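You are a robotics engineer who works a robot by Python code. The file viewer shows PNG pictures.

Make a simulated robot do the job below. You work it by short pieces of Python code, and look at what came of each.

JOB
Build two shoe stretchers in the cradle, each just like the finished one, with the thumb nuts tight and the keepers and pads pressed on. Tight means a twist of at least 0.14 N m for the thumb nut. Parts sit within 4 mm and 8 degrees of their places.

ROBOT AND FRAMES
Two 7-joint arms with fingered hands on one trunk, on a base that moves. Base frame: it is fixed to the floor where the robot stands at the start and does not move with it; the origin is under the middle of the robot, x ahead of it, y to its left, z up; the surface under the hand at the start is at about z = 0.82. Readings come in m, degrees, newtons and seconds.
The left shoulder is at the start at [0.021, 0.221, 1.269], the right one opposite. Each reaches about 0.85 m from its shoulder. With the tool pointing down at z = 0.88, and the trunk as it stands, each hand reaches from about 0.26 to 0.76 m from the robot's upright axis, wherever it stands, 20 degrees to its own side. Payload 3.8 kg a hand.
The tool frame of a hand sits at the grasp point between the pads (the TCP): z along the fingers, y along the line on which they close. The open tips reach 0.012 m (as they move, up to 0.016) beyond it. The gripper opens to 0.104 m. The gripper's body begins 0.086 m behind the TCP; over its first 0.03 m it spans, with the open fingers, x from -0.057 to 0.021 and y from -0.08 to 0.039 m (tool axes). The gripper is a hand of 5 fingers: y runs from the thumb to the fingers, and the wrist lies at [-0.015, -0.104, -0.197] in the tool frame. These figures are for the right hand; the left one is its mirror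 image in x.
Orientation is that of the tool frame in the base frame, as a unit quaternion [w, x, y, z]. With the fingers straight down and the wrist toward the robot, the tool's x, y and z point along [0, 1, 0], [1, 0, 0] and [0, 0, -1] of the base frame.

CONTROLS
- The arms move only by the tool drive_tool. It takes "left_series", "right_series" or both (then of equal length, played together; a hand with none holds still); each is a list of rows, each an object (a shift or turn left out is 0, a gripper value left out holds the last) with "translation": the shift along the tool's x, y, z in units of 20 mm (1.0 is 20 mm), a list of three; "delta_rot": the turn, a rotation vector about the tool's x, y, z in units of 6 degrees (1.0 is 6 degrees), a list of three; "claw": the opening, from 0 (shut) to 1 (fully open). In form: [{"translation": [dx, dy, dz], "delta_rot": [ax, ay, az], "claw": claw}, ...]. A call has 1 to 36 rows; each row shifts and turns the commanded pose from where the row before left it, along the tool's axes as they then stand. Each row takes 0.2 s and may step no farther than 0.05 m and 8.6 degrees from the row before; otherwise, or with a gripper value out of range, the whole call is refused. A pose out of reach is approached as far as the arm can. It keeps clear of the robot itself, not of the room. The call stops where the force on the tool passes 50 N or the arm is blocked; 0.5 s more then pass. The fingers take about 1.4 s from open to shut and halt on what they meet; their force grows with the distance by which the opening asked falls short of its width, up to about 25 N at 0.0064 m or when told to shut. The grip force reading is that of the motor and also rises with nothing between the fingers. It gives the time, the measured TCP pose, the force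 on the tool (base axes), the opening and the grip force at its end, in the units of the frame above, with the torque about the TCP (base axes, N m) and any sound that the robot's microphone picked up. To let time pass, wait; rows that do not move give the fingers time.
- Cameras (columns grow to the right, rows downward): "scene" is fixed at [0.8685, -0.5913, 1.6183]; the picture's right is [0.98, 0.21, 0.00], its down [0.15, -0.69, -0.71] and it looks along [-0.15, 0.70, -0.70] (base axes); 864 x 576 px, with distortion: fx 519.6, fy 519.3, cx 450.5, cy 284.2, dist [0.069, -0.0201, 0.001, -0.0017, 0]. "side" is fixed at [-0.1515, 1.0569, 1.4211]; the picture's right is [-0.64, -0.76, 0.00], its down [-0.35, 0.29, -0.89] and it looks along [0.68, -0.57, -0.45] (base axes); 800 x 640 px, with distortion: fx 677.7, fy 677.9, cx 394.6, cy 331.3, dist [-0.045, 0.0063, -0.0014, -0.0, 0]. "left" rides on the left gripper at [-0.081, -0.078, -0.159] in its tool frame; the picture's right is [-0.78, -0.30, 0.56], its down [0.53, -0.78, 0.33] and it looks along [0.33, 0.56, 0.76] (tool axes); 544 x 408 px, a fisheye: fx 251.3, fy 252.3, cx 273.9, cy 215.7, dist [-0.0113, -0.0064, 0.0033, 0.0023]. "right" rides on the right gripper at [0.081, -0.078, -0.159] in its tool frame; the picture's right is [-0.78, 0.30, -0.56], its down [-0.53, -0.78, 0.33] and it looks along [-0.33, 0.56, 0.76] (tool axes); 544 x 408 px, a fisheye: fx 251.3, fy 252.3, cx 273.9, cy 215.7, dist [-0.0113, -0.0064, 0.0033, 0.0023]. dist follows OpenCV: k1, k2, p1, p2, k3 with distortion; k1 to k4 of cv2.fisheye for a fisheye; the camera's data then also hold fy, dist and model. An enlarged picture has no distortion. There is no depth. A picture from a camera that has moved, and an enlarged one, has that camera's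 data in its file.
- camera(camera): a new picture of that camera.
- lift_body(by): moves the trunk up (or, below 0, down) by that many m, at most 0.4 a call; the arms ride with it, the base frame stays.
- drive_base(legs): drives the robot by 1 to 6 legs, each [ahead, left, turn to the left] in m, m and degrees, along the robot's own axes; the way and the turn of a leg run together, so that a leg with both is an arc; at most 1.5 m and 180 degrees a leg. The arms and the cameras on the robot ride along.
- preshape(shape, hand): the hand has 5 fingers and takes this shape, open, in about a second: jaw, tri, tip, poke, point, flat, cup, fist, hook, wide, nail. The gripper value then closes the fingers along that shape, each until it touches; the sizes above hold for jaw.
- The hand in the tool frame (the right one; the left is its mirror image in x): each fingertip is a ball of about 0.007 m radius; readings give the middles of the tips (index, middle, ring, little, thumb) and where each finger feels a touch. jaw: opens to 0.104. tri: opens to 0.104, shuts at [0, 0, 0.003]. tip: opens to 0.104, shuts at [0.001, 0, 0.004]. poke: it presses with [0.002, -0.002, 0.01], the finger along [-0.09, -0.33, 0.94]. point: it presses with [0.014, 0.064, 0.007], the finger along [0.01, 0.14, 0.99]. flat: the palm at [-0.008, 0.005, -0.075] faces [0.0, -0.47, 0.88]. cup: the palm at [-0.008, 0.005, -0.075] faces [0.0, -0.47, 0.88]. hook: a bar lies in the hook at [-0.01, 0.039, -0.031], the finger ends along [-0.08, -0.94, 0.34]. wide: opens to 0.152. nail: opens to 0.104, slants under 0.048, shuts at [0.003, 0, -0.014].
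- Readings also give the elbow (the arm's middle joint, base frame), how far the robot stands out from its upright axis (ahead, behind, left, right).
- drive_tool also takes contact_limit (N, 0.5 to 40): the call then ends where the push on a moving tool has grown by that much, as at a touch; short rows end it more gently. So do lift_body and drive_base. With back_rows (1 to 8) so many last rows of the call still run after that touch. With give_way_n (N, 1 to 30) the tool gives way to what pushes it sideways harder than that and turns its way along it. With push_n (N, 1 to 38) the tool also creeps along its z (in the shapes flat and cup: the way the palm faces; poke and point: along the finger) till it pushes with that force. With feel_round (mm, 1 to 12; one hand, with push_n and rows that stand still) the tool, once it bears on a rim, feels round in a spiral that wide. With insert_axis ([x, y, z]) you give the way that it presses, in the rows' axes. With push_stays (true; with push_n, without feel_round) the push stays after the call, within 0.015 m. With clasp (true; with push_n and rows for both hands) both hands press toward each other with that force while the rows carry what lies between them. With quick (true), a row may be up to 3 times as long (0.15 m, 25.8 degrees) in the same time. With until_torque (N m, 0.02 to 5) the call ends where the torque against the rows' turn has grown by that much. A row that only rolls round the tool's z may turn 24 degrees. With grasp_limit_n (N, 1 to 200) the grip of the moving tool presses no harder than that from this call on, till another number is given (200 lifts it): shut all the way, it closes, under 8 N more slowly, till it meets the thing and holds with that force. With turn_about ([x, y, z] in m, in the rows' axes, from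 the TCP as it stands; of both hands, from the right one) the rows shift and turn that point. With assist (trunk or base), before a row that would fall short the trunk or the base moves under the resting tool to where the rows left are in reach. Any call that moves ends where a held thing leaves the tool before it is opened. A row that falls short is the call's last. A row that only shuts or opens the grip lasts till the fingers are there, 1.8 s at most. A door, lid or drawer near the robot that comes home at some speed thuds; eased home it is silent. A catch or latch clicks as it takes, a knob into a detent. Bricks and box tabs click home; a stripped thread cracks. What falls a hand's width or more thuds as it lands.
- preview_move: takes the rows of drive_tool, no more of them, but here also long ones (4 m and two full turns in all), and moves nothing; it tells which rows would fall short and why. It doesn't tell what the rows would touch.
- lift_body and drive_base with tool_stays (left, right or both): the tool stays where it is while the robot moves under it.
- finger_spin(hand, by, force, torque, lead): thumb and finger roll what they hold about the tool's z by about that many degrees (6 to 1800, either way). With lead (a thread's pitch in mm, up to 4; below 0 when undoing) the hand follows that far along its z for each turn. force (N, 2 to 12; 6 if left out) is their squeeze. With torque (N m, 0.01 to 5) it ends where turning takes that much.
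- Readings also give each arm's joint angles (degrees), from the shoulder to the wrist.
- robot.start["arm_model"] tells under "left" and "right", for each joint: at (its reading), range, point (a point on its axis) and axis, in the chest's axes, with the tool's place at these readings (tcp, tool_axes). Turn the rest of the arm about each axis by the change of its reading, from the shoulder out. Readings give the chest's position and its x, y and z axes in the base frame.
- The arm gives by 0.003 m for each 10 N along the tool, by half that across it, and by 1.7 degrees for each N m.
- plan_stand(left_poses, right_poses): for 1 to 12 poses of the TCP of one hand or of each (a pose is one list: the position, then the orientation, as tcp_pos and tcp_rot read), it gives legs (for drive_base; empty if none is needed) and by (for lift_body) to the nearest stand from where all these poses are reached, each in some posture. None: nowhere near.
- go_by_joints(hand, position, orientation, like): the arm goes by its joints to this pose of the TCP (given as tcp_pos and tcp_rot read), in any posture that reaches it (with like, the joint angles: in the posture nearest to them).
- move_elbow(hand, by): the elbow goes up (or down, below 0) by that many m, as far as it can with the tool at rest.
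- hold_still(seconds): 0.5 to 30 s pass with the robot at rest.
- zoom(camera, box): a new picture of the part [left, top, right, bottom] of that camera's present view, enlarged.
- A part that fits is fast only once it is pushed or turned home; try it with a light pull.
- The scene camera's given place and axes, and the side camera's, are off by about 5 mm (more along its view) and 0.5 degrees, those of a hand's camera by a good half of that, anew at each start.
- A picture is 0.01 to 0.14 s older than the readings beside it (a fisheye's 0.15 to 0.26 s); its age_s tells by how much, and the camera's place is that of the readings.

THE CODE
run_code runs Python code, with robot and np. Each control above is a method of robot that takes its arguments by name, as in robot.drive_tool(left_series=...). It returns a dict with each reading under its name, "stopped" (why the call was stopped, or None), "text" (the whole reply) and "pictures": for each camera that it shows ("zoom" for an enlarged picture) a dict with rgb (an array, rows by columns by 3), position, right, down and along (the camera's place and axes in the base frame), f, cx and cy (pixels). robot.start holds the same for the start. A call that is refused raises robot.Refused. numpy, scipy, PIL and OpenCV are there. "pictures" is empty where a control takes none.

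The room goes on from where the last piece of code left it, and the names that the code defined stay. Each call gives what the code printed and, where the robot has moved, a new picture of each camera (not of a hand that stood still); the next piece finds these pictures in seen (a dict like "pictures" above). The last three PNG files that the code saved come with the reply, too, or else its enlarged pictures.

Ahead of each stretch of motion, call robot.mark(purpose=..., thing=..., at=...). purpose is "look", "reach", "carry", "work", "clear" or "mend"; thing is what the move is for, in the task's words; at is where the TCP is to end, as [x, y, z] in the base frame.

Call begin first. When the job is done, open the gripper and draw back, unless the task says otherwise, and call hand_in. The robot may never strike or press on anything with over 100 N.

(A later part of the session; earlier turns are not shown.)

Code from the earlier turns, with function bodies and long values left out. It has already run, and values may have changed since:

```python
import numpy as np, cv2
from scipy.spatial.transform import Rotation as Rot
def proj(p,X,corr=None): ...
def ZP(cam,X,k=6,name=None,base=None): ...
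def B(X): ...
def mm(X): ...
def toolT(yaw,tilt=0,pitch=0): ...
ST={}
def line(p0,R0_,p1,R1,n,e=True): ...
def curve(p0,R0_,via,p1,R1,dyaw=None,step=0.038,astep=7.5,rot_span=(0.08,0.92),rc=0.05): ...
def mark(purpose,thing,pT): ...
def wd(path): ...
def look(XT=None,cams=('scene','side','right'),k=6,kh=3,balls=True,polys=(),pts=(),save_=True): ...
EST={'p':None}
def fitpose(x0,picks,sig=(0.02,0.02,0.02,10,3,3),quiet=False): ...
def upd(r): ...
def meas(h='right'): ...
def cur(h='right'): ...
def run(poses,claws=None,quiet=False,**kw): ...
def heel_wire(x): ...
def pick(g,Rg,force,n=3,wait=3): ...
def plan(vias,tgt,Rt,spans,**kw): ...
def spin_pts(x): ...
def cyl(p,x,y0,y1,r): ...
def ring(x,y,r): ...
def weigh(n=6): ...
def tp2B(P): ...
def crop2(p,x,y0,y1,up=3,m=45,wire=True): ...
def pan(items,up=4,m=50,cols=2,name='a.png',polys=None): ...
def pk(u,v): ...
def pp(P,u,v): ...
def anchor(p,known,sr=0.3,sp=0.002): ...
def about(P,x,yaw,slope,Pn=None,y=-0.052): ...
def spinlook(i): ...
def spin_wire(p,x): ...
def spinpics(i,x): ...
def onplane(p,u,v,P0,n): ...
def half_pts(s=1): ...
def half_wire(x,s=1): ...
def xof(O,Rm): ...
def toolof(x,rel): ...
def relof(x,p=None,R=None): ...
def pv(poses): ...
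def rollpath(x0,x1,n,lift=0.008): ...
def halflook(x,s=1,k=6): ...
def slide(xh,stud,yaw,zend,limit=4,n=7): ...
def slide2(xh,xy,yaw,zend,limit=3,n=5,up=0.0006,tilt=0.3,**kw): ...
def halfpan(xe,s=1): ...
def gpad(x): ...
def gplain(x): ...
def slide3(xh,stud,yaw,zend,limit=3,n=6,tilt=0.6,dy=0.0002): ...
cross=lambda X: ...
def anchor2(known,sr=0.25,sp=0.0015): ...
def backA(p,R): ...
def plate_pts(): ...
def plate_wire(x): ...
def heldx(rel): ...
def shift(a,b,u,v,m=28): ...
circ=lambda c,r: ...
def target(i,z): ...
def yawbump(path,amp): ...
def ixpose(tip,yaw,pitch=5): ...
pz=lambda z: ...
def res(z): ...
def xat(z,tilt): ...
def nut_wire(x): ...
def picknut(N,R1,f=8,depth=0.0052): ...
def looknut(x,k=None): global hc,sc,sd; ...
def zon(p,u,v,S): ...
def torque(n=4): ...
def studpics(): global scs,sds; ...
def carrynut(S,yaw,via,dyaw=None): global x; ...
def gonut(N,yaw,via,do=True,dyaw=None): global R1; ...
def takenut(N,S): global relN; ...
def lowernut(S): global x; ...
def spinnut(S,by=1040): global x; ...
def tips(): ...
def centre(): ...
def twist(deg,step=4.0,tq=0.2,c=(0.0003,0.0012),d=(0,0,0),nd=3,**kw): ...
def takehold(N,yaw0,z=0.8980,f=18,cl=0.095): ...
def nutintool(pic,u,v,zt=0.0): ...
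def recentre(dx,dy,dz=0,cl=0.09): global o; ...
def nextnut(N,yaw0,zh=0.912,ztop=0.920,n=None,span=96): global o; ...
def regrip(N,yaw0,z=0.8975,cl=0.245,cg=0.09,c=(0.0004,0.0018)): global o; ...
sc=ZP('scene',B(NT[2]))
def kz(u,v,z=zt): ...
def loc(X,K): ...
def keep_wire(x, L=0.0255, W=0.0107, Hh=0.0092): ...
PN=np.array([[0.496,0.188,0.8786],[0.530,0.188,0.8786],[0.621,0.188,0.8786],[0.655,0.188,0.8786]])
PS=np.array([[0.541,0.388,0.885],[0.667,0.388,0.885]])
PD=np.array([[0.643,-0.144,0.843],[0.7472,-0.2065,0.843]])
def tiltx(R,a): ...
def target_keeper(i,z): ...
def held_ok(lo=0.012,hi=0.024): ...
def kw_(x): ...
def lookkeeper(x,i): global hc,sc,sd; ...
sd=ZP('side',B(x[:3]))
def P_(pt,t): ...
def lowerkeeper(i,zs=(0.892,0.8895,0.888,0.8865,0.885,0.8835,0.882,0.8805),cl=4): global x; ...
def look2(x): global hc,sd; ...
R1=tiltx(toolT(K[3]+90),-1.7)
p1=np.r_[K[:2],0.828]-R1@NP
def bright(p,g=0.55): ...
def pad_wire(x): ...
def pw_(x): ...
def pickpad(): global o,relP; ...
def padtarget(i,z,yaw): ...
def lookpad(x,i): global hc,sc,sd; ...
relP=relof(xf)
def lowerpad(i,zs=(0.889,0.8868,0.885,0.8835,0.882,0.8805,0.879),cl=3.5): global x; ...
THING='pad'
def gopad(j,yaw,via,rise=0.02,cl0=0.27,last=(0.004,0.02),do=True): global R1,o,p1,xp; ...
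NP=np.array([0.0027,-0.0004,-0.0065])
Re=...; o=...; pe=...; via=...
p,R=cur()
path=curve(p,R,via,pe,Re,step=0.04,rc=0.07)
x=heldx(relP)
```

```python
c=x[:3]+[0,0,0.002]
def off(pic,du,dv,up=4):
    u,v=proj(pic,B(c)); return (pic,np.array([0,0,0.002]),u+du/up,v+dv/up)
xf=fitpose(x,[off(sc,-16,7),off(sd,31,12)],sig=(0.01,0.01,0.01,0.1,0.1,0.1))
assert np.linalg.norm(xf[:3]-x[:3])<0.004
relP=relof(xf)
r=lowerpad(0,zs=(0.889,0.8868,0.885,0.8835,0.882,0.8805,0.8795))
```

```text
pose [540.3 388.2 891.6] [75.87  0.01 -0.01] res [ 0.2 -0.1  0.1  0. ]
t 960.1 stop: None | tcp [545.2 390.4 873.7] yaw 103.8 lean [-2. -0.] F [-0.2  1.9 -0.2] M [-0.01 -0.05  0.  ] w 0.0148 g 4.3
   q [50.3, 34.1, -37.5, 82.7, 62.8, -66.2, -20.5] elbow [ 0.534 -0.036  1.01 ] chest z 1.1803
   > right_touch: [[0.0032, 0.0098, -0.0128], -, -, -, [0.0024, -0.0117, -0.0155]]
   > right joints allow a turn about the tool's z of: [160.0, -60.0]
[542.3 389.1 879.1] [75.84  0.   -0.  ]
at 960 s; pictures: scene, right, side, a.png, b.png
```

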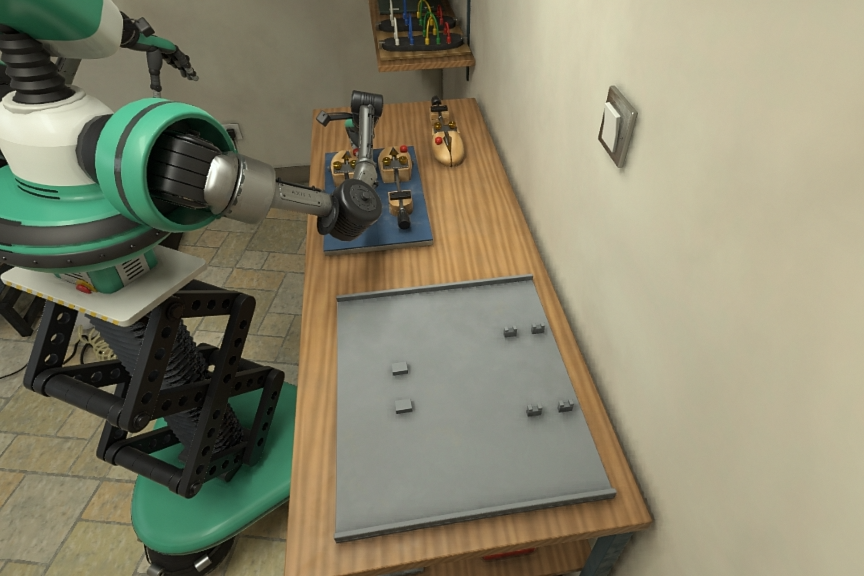

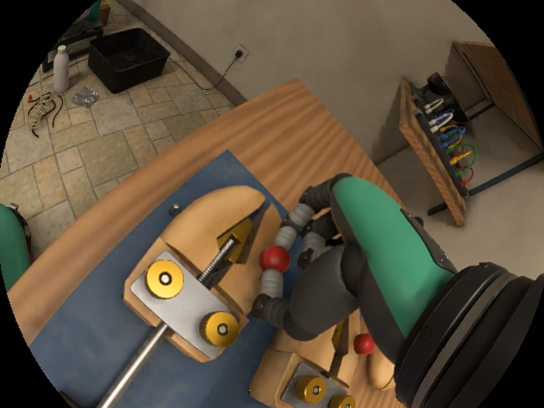

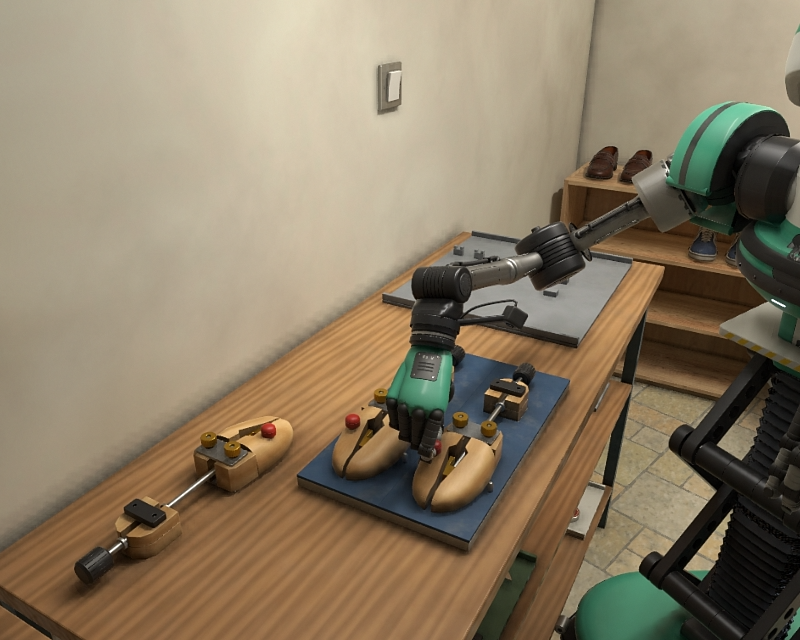

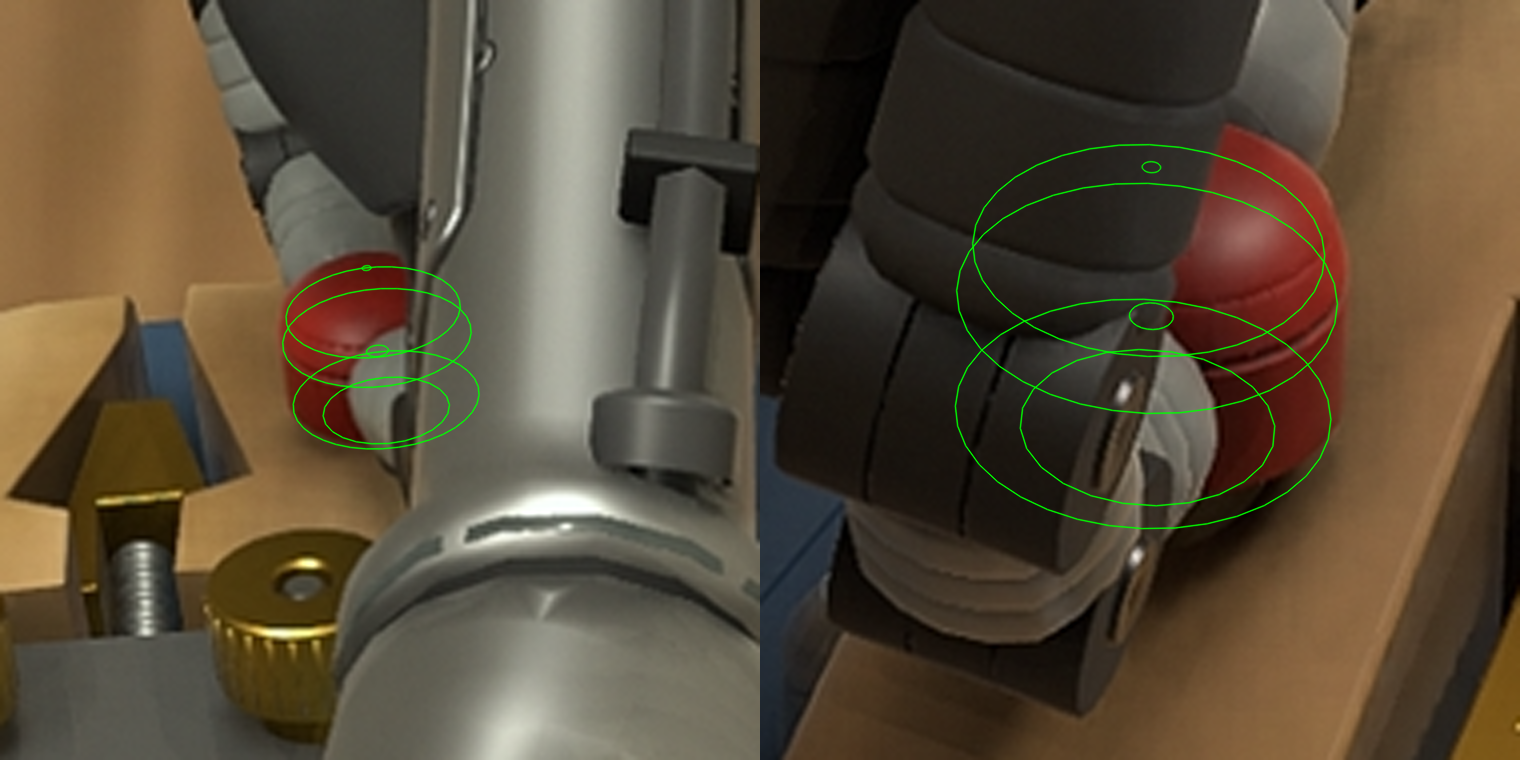

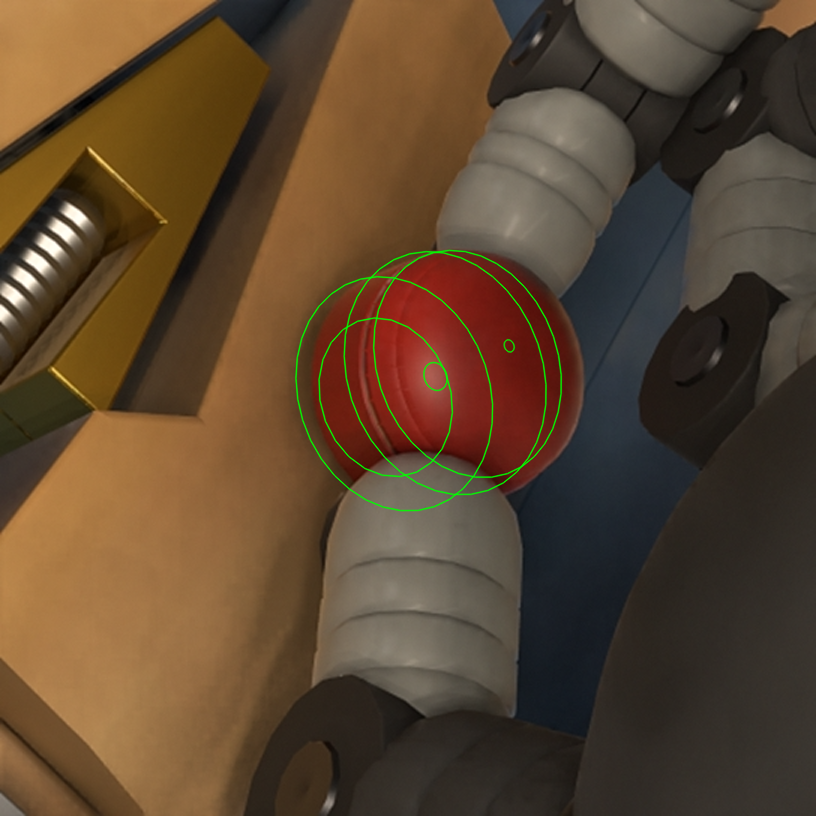

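```python
FD=np.array([-0.09,-0.33,0.94]); FD/=np.linalg.norm(FD); FP=np.array([0.002,-0.002,0.010])
ax=np.cross(FD,[0,0,1]); Qp=Rot.from_rotvec(ax/np.linalg.norm(ax)*np.arccos(FD[2])).as_matrix()
def pokeR(yaw): return toolT(yaw)@Qp
def pokep(X,R): return np.array(X)-R@FP
Rk=pokeR(104); print(Rk@FD)
p,R=cur(); q=p+[0,0,0.048]
tops=[np.r_[PS[0,:2],0.897],np.r_[PS[1,:2],0.897],np.r_[PN[2:,:2].mean(0),0.8813],np.r_[PN[:2,:2].mean(0),0.8813]]
test=[(q,R)]
for t in tops: test+=[(pokep(t+[0,0,0.02],Rk),Rk),(pokep(t-[0,0,0.012],Rk),Rk),(pokep(t+[0,0,0.03],Rk),Rk)]
ok=pv(test); print(wd(test))
if ok:
    mark('clear','pad',q)
    r=run([(p+[0,0,0.0008],R)]*2,[0.24,0.24])
    r=run([(p+[0,0,0.005],R),(p+[0,0,0.015],R),(p+[0,0,0.032],R),(q,R)],[0.26,0.28,0.3,0.3])
    mark('reach','pad',pokep(tops[0],Rk))
    r=upd(robot.preshape(shape='poke',hand='right'))
    print(np.round(np.array(ST['right_fingertips'])*1000,1))
    p,R=cur(); ph=pokep(tops[0]+[0,0,0.008],Rk)
    r=run(line(p,R,ph,Rk,5,e=False)+[(ph,Rk)]*2)
    print(np.round(np.array(ST['right_fingertips'])*1000,1))
    o=look(tops[0],cams=('scene','side','right'),kh=4,polys=pad_wire(np.r_[PS[0,:2],0.878,0,0,0]))
```

```text
[-0.  0. -1.]
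preview(14): every row is in reach
[0.5  0.48 0.49 0.48 0.57 0.58 0.57 0.45 0.46 0.45 0.34 0.35 0.34]
t 961.6 stop: None | tcp [545.3 390.5 874.3] yaw 103.8 lean [-2. -0.] F [0.  0.1 0.4] M [-0.03 -0.01 -0.02] w 0.0243 g 0.1
   q [50.3, 34.1, -37.5, 82.7, 62.8, -66.3, -20.5] elbow [ 0.533 -0.039  1.012] chest z 1.1803
   > right joints allow a turn about the tool's z of: [160.0, -60.0]
t 962.9 stop: None | tcp [545.6 390.3 921.8] yaw 103.8 lean [-2. -0.] F [ 0.3 -0.3 -1. ] M [-0.02  0.03  0.01] w 0.0315 g 0.1
   q [54.2, 34.6, -36.3, 85.1, 63.8, -71.6, -17.7] elbow [ 0.54  -0.027  1.026] chest z 1.1803
   > right joints allow a turn about the tool's z of: [160.0, -70.0]
[[  1.6   4.6   4.3]
 [ -8.8  -2.9 -43. ]
 [-24.8  -7.  -51. ]
 [-37.3  -8.7 -55.2]
 [ 11.2   0.9 -38.4]]
t 966.0 stop: None | tcp [545.1 387.1 914.6] yaw 103.1 lean [-19.2   5.4] F [-0.7 -0.3 -0.2] M [-0.   -0.01 -0.03] w 0.0 g 0.0
   q [40.8, 37.5, -26.0, 88.7, 76.1, -57.0, -28.5] elbow [ 0.53  -0.077  0.994] chest z 1.1803
   > right_mean force: [0.36, 0.23, 0.08]
   > right joints allow a turn about the tool's z of: [130.0, -90.0]
[[  2.3   0.9   2.7]
 [ -9.6  -4.4 -46.5]
 [-24.7  -7.  -55. ]
 [-37.6  -9.8 -61.3]
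 [  6.8  -2.4 -41. ]]
at 966 s; pictures: scene, right, side, a.png, b.png, c.png
```

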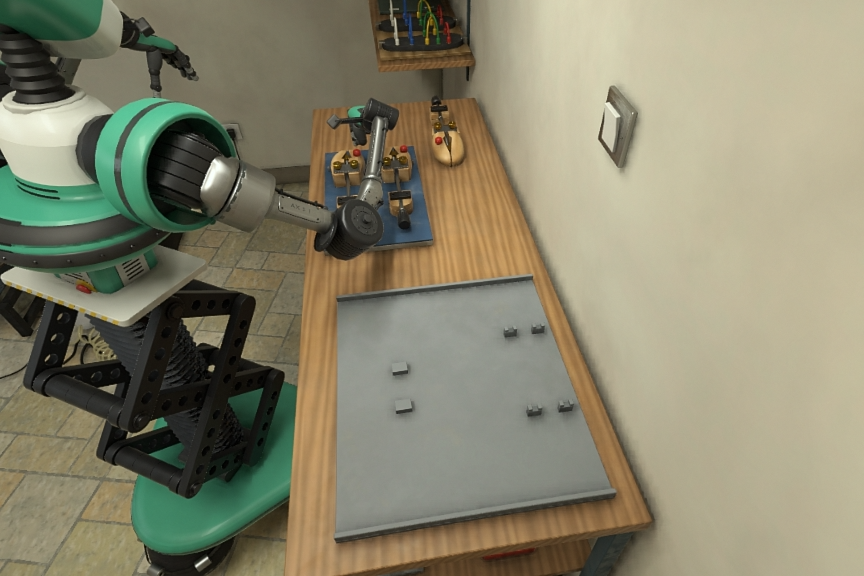

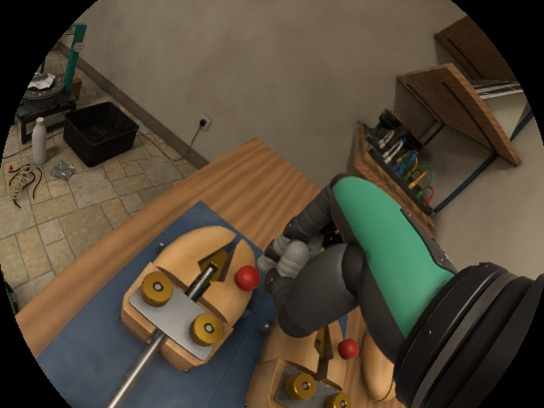

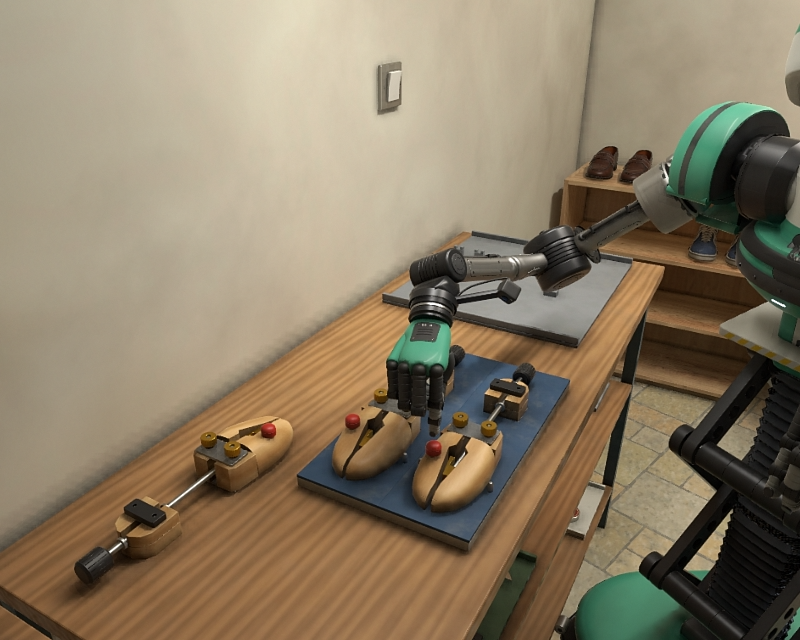

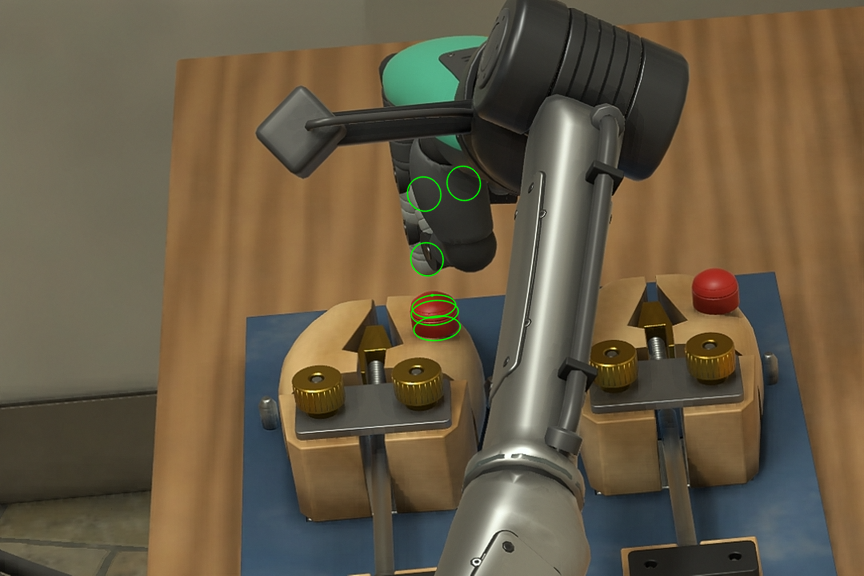

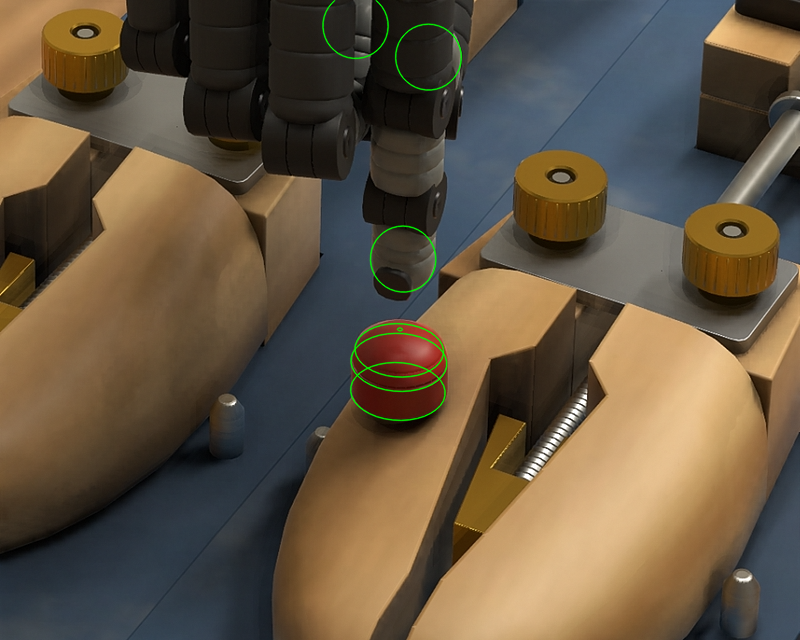

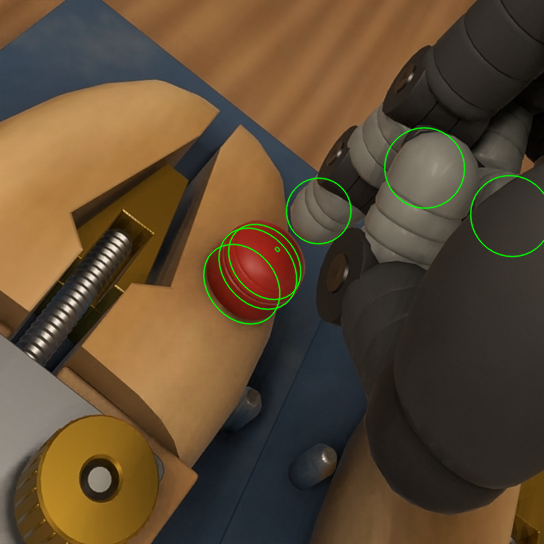

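```python
BALL=np.array([0.0023,0.0006,0.003])
p,R=cur(); print(mm(p+R@BALL), mm(PS[0]))
def padpics(i):
    c=np.r_[PS[i,:2],0.884]; return [ZP('scene',B(c)),ZP('side',B(c))]
pre=padpics(0)
pan([(pre[0],np.r_[PS[0,:2],0.892]),(pre[1],np.r_[PS[0,:2],0.892])],up=5,m=80,cols=2,name='a.png',polys=pw_(np.r_[PS[0,:2],0.878,0,0,0])+[circ(p+R@BALL,0.0065)])
```

```text
[542.2 388.  912.2] [542.1 388.7 885.5]
at 966 s; pictures: a.png
```

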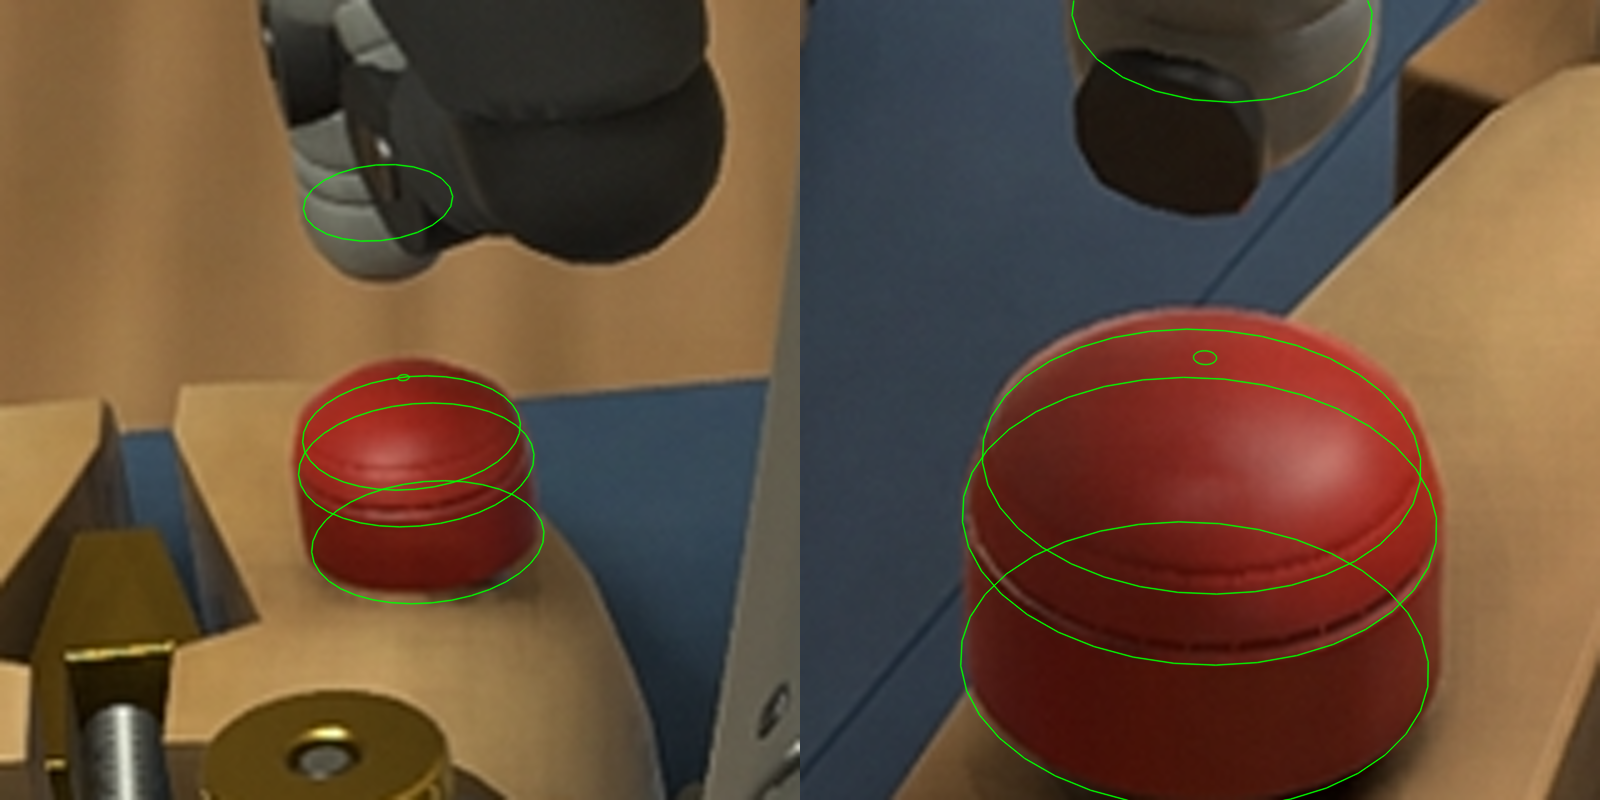

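```python
def press(X,thing,free=0.008,deep=0.016,F=25,step=0.002):
    p,R=cur(); d=np.r_[X[:2]-(p+R@BALL)[:2],0]
    mark('work',thing,p+d-[0,0,free+0.008])
    zs=[free*0.5,free]+list(free+np.arange(step,deep+1e-6,step))
    r=run([(p+d-[0,0,z],R) for z in zs],contact_limit=F)
    print({k:v for k,v in r.items() if 'sound' in k or 'heard' in k}, np.round(np.array(ST['right_fingertips'])*1000,1)[0]); return r
r=press(PS[0]+[0,0.0003,0],'pad')
post=padpics(0)
pan([(post[0],np.r_[PS[0,:2],0.892]),(post[1],np.r_[PS[0,:2],0.892])],up=5,m=80,cols=2,name='a.png',polys=pw_(np.r_[PS[0,:2],0.878,0,0,0]))
print(r['text'])
```

```text
t 968.2 stop: None | tcp [544.1 387.8 900.2] yaw 103.1 lean [-19.3   5.4] F [-1.3 -2.4 14.6] M [ 0.11  0.06 -0.01] w 0.0 g 0.0
   q [39.5, 36.7, -26.0, 87.3, 76.6, -55.2, -30.9] elbow [ 0.526 -0.076  0.99 ] chest z 1.1809
   > right_touch: [[0.0003, 0.0029, 0.0095], -, -, -, -]
   > right joints allow a turn about the tool's z of: [140.0, -90.0]
   > heard: snap
{'heard': 'snap'} [1.5 0.4 3.4]
clock: 968.2
left_tcp_pos: [-0.0381, 0.4816, 1.0561]
left_tcp_rot: [0.0, 0.093, 0.996, 0.0]
left_force: [0.3, 0.0, -0.1]
left_moment: [0.02, -0.01, 0.05]
left_gripper_width: 0.1035
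left_grasp_force: 0.1
left_shape: jaw
left_fingertips: [[-0.0065, 0.0586, 0.0034], [0.0115, 0.0587, 0.0041], [0.0285, 0.0601, 0.0], [0.0426, 0.0576, -0.0191], [0.0, -0.0591, 0.0018]]
left_joint angles: [42.3, 41.9, -12.3, 130.5, 44.0, -111.3, 36.4]
left_elbow: [-0.2644, 0.2654, 1.0175]
right_tcp_pos: [0.3685, 0.5573, 0.9002]
right_tcp_rot: [-0.094, -0.297, 0.938, 0.153]
right_force: [-0.4, -2.7, 14.6]
right_moment: [0.08, 0.1, -0.01]
right_gripper_width: 0.0
right_grasp_force: 0.0
right_shape: poke
right_fingertips: [[0.0015, 0.0004, 0.0034], [-0.0096, -0.0044, -0.0465], [-0.0247, -0.007, -0.055], [-0.0376, -0.0098, -0.0613], [0.0068, -0.0024, -0.041]]
right_touch: [[0.0003, 0.0029, 0.0095], -, -, -, -]
right_joint angles: [39.5, 36.7, -26.0, 87.3, 76.6, -55.2, -30.9]
right_elbow: [0.5179, 0.1184, 0.9897]
right joints allow a turn about the tool's z of: [140.0, -90.0]
trunk travel left (down, up): [-0.254, 0.202]
robot x, y, heading: [0.1025, -0.0043, 79.5]
stands out: [0.647, 0.357, 0.49, 0.461]
chest position: [0.1034, -0.0028, 1.1809]
chest axes: [[0.1836, 0.9771, -0.108], [-0.9828, 0.1846, -0.0005], [0.0194, 0.1063, 0.9941]]
heard: snap
at 968 s; pictures: scene, right, side, a.png
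```

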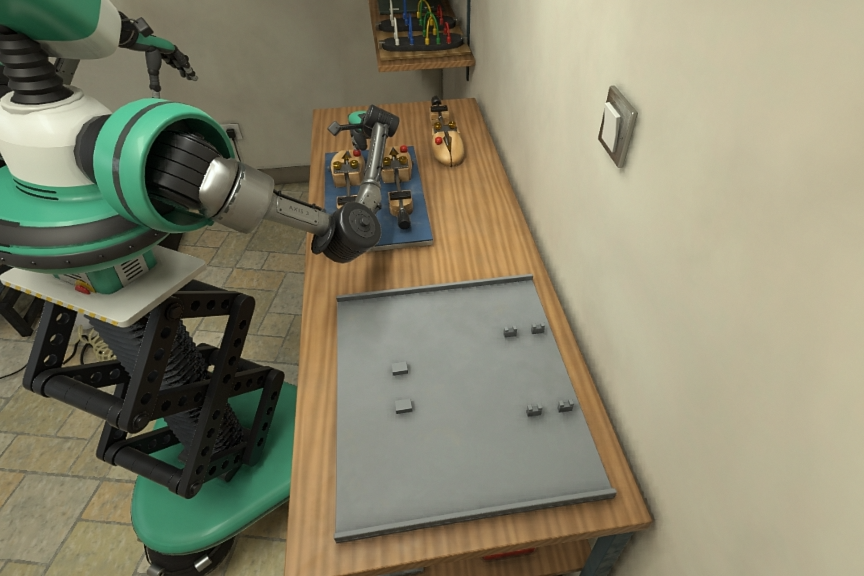

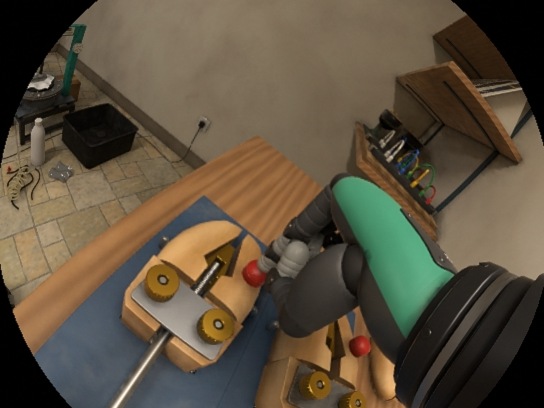

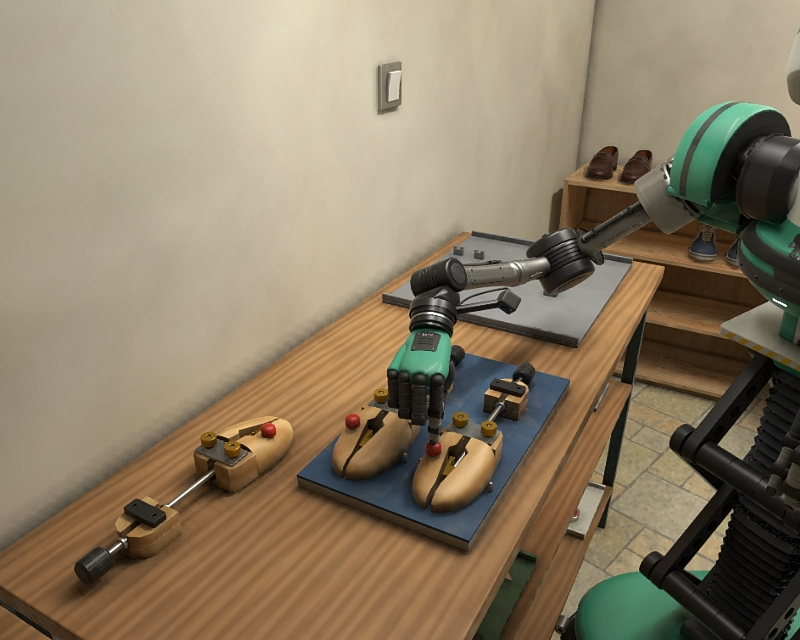

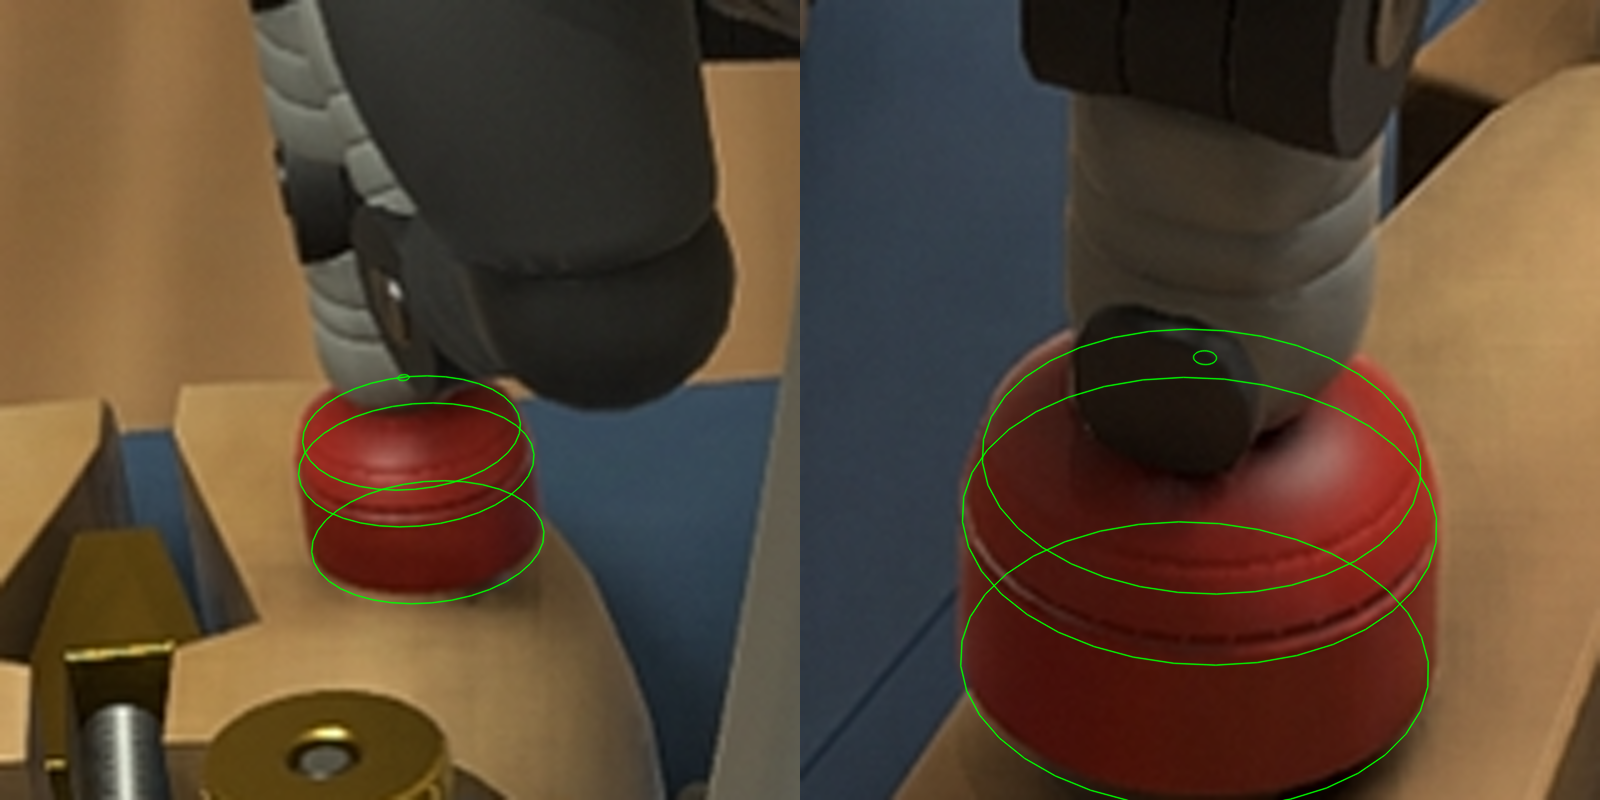

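```python
def topoke(X,thing,zc,gap=0.009,lift=0.03,n=7):
    # zc: height of the commanded TCP after the last press
    global o
    p,R=cur(); p=np.r_[p[:2],zc]; EST['p']=p.copy()
    ph=np.r_[X[:2],X[2]+0.0065+gap]-R@BALL
    zt=max(meas()[0][2]+0.018,ph[2]+0.012)
    path=curve(p,R,[np.r_[p[:2]+0.04*(ph-p)[:2],zt],np.r_[ph[:2]-0.1*(ph-p)[:2],zt]],ph,R,step=0.028,rc=0.02)
    if pv(path):
        mark('reach',thing,ph-[0,0,gap])
        r=run(path+[path[-1]]*2); print(mm(np.array([a for a,b in path])))
        p,R=cur(); print('ball',mm(p+R@BALL),'target',mm(X))
        o=look(X,cams=('scene','side'))
topoke(np.r_[PS[1,:2],0.8953],'pad',0.8906)
```

```text
preview(8): every row is in reach
t 970.3 stop: None | tcp [671.7 387.5 902. ] yaw 103.1 lean [-19.3   5.4] F [-1.   0.2  0.5] M [-0.02 -0.02  0.01] w 0.0 g 0.1
   q [54.6, 33.0, -22.5, 55.5, 85.7, -64.9, -54.1] elbow [ 0.541 -0.024  1.029] chest z 1.1802
   > right_mean force: [0.07, 0.26, 0.67]
   > right_touch: [[0.0023, -0.001, 0.009], -, -, -, -]
   > right joints allow a turn about the tool's z of: [160.0, -20.0]
[[546.2 387.7 904.9]
 [557.1 387.7 922.7]
 [583.  387.6 925.2]
 [610.7 387.4 925.2]
 [637.  387.3 925.2]
 [658.4 387.2 922. ]
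 [669.8 387.1 913.2]]
ball [668.9 388.4 899.6] target [667.  388.  895.3]
at 970 s; pictures: scene, right, side, a.png, b.png
```

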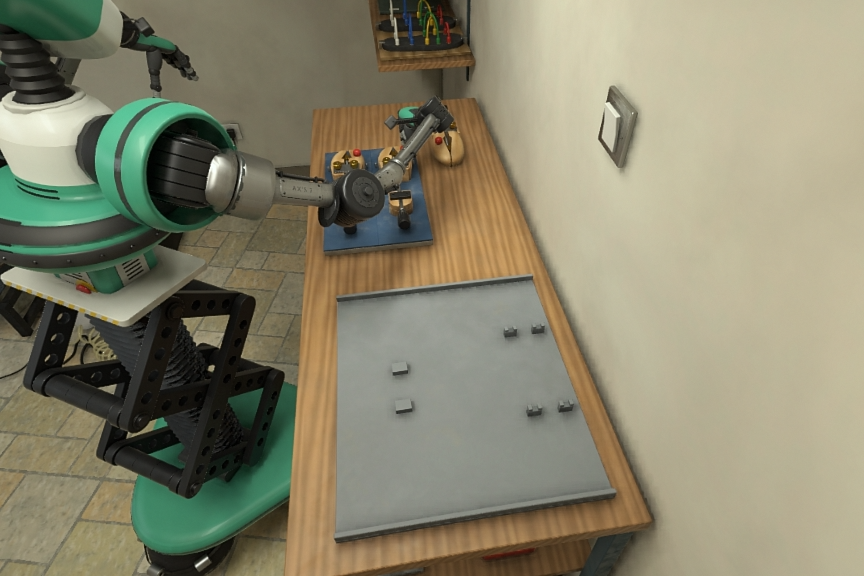

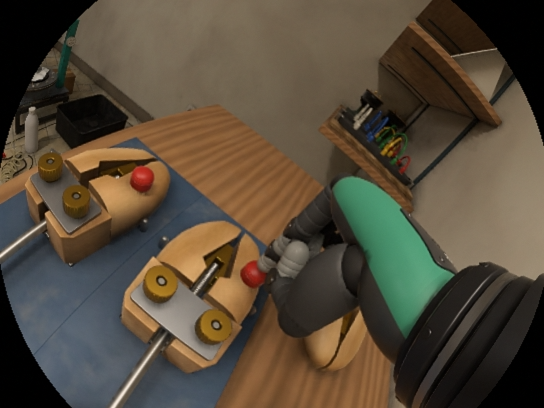

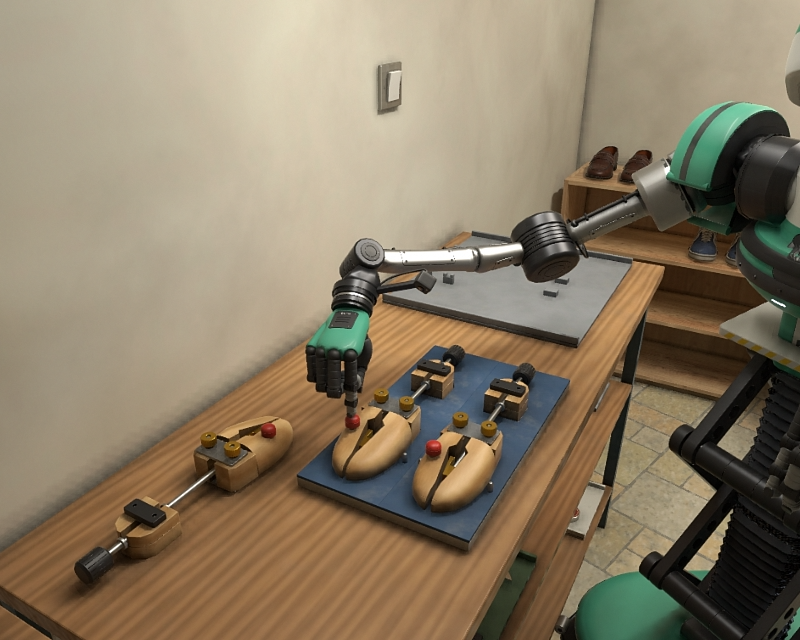

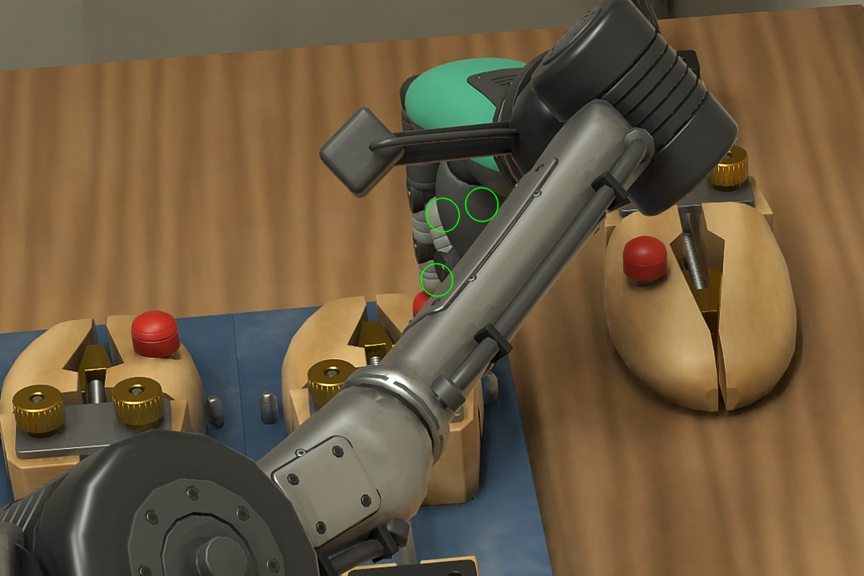

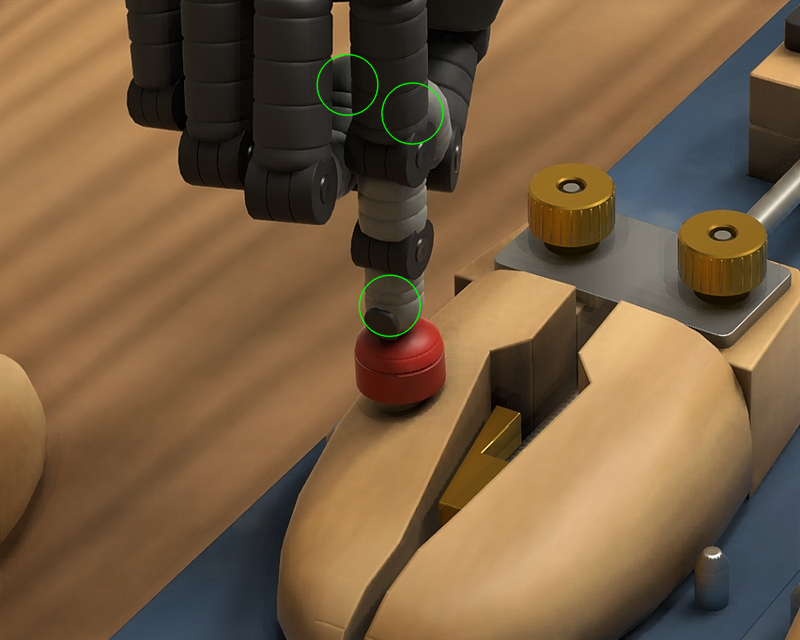

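```python
def press2(d,thing,free,deep=0.013,F=28,step=0.002):
    p,R=cur(); d=np.r_[d,0]
    mark('work',thing,p+d-[0,0,free+0.002])
    zs=([free*0.5,free] if free>0.002 else [free])+list(free+np.arange(step,deep+1e-6,step))
    r=run([(p+d-[0,0,z],R) for z in zs],contact_limit=F)
    print('heard',r.get('heard'))
    back=meas()[0][2]-(p[2]-zs[-1]) if not r['stopped'] else 0.002
    return r,back
r,back=press2([-0.0012,0],'pad',0.0,deep=0.012); print(back)
post=padpics(1)
pan([(post[0],np.r_[PS[1,:2],0.892]),(post[1],np.r_[PS[1,:2],0.892])],up=5,m=80,cols=2,name='a.png',polys=pw_(np.r_[PS[1,:2],0.878,0,0,0]))
```

```text
t 972.2 stop: None | tcp [668.9 389.  901.2] yaw 103.1 lean [-19.4   5.4] F [-1.5  0.9 12.7] M [0.05 0.02 0.01] w 0.0 g 0.1
   q [54.2, 32.7, -22.1, 55.3, 86.0, -64.3, -55.0] elbow [ 0.539 -0.025  1.029] chest z 1.1808
   > right_touch: [[0.001, 0.0007, 0.0091], -, -, -, -]
   > right joints allow a turn about the tool's z of: [160.0, -20.0]
   > heard: snap
heard snap
0.011199999999999988
at 972 s; pictures: scene, side, a.png
```

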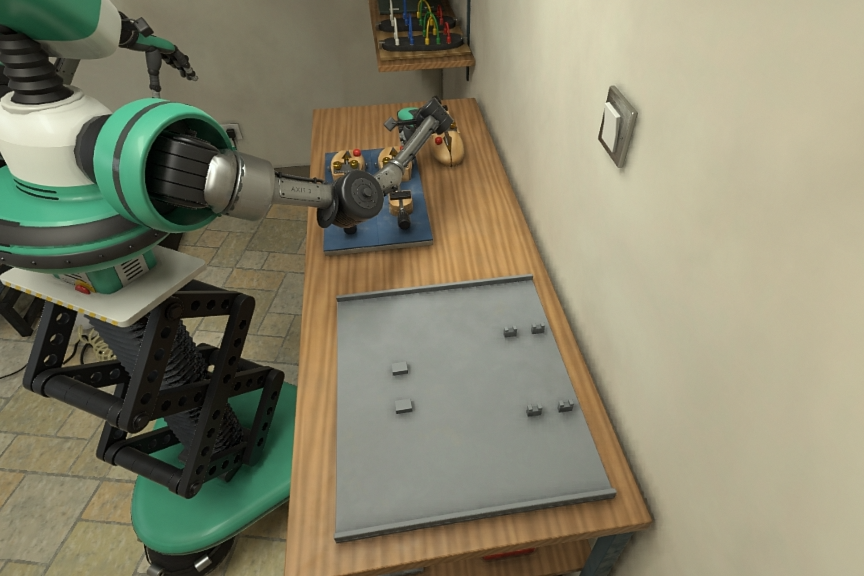

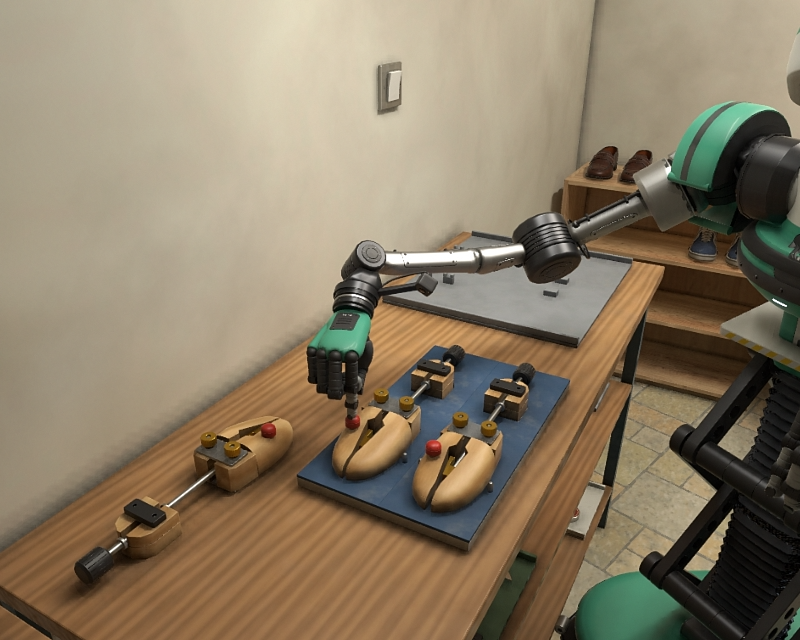

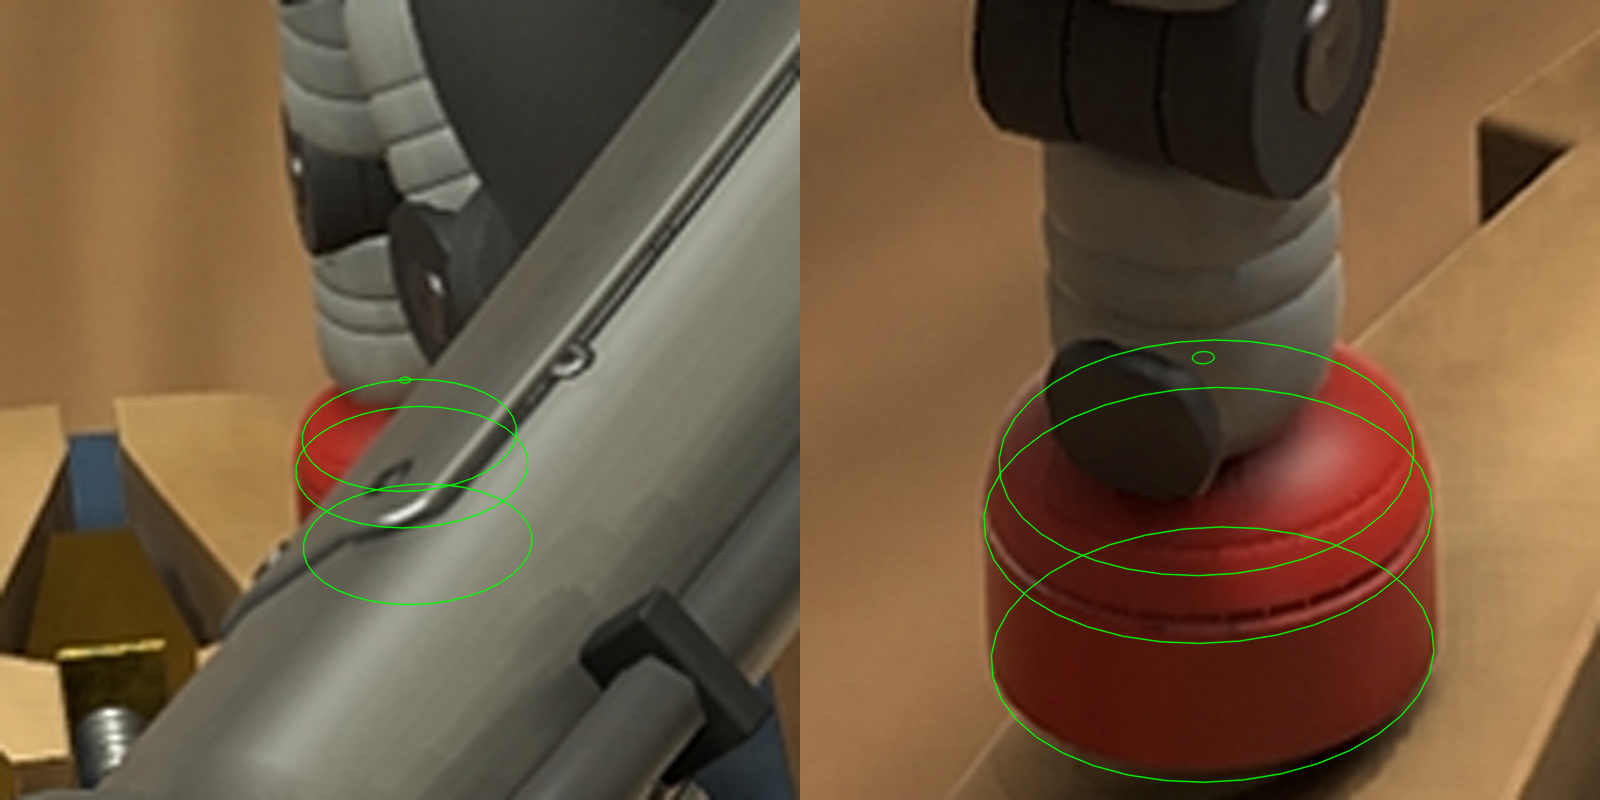

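```python
def topoke(X,thing,back,zt,gap=0.008,yaw=None):
    global o
    p,R=cur(); R1=R if yaw is None else pokeR(yaw)
    ph=np.r_[X[:2],X[2]+0.0065+gap]-R1@BALL
    path=curve(p,R,[np.r_[p[:2]+0.03*(ph-p)[:2],zt],np.r_[ph[:2]-0.12*(ph-p)[:2],zt]],ph,R1,step=0.03,rc=0.025)
    path=[(p+[0,0,0.002],R)]+path
    path=[(a+[0,0,back],b) for a,b in path]      # the aim lies 'back' below the pressed pose
    if pv(path):
        mark('reach',thing,ph-[0,0,gap])
        r=run(path+[path[-1]]*2); print(mm(np.array([a for a,b in path])-[0,0,back]))
        p,R=cur(); print('ball',mm(p+R@BALL),'target',mm(X))
        o=look(X,cams=('scene','side'))
KF=np.r_[PN[2:,:2].mean(0),0.881]; KN=np.r_[PN[:2,:2].mean(0),0.881]
topoke(KF,'keeper',back,0.938)
```

```text
preview(13): every row is in reach
t 975.1 stop: None | tcp [641.6 185.7 899. ] yaw 103.1 lean [-19.3   5.3] F [-0.4 -0.5  0.4] M [ 0.    0.   -0.01] w 0.0 g 0.1
   q [2.2, 57.6, 8.5, 97.4, 103.4, -61.1, -51.6] elbow [ 0.525 -0.236  1.025] chest z 1.1823
   > right_mean force: [-0.14, -0.51, -0.23]
   > right joints allow a turn about the tool's z of: [190.0, -140.0]
[[668.9 389.  903.2]
 [668.6 386.9 914.2]
 [667.6 379.4 930.9]
 [664.7 358.5 938. ]
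 [661.2 332.7 938. ]
 [657.4 305.2 938. ]
 [653.6 277.1 938. ]
 [649.8 249.6 938. ]
 [646.3 224.  936.4]
 [643.7 204.9 924.6]
 [642.3 194.5 909.2]
 [641.3 187.7 897.9]]
ball [638.8 186.6 896.6] target [638.5 188.6 881. ]
at 975 s; pictures: scene, right, side, a.png, b.png
```

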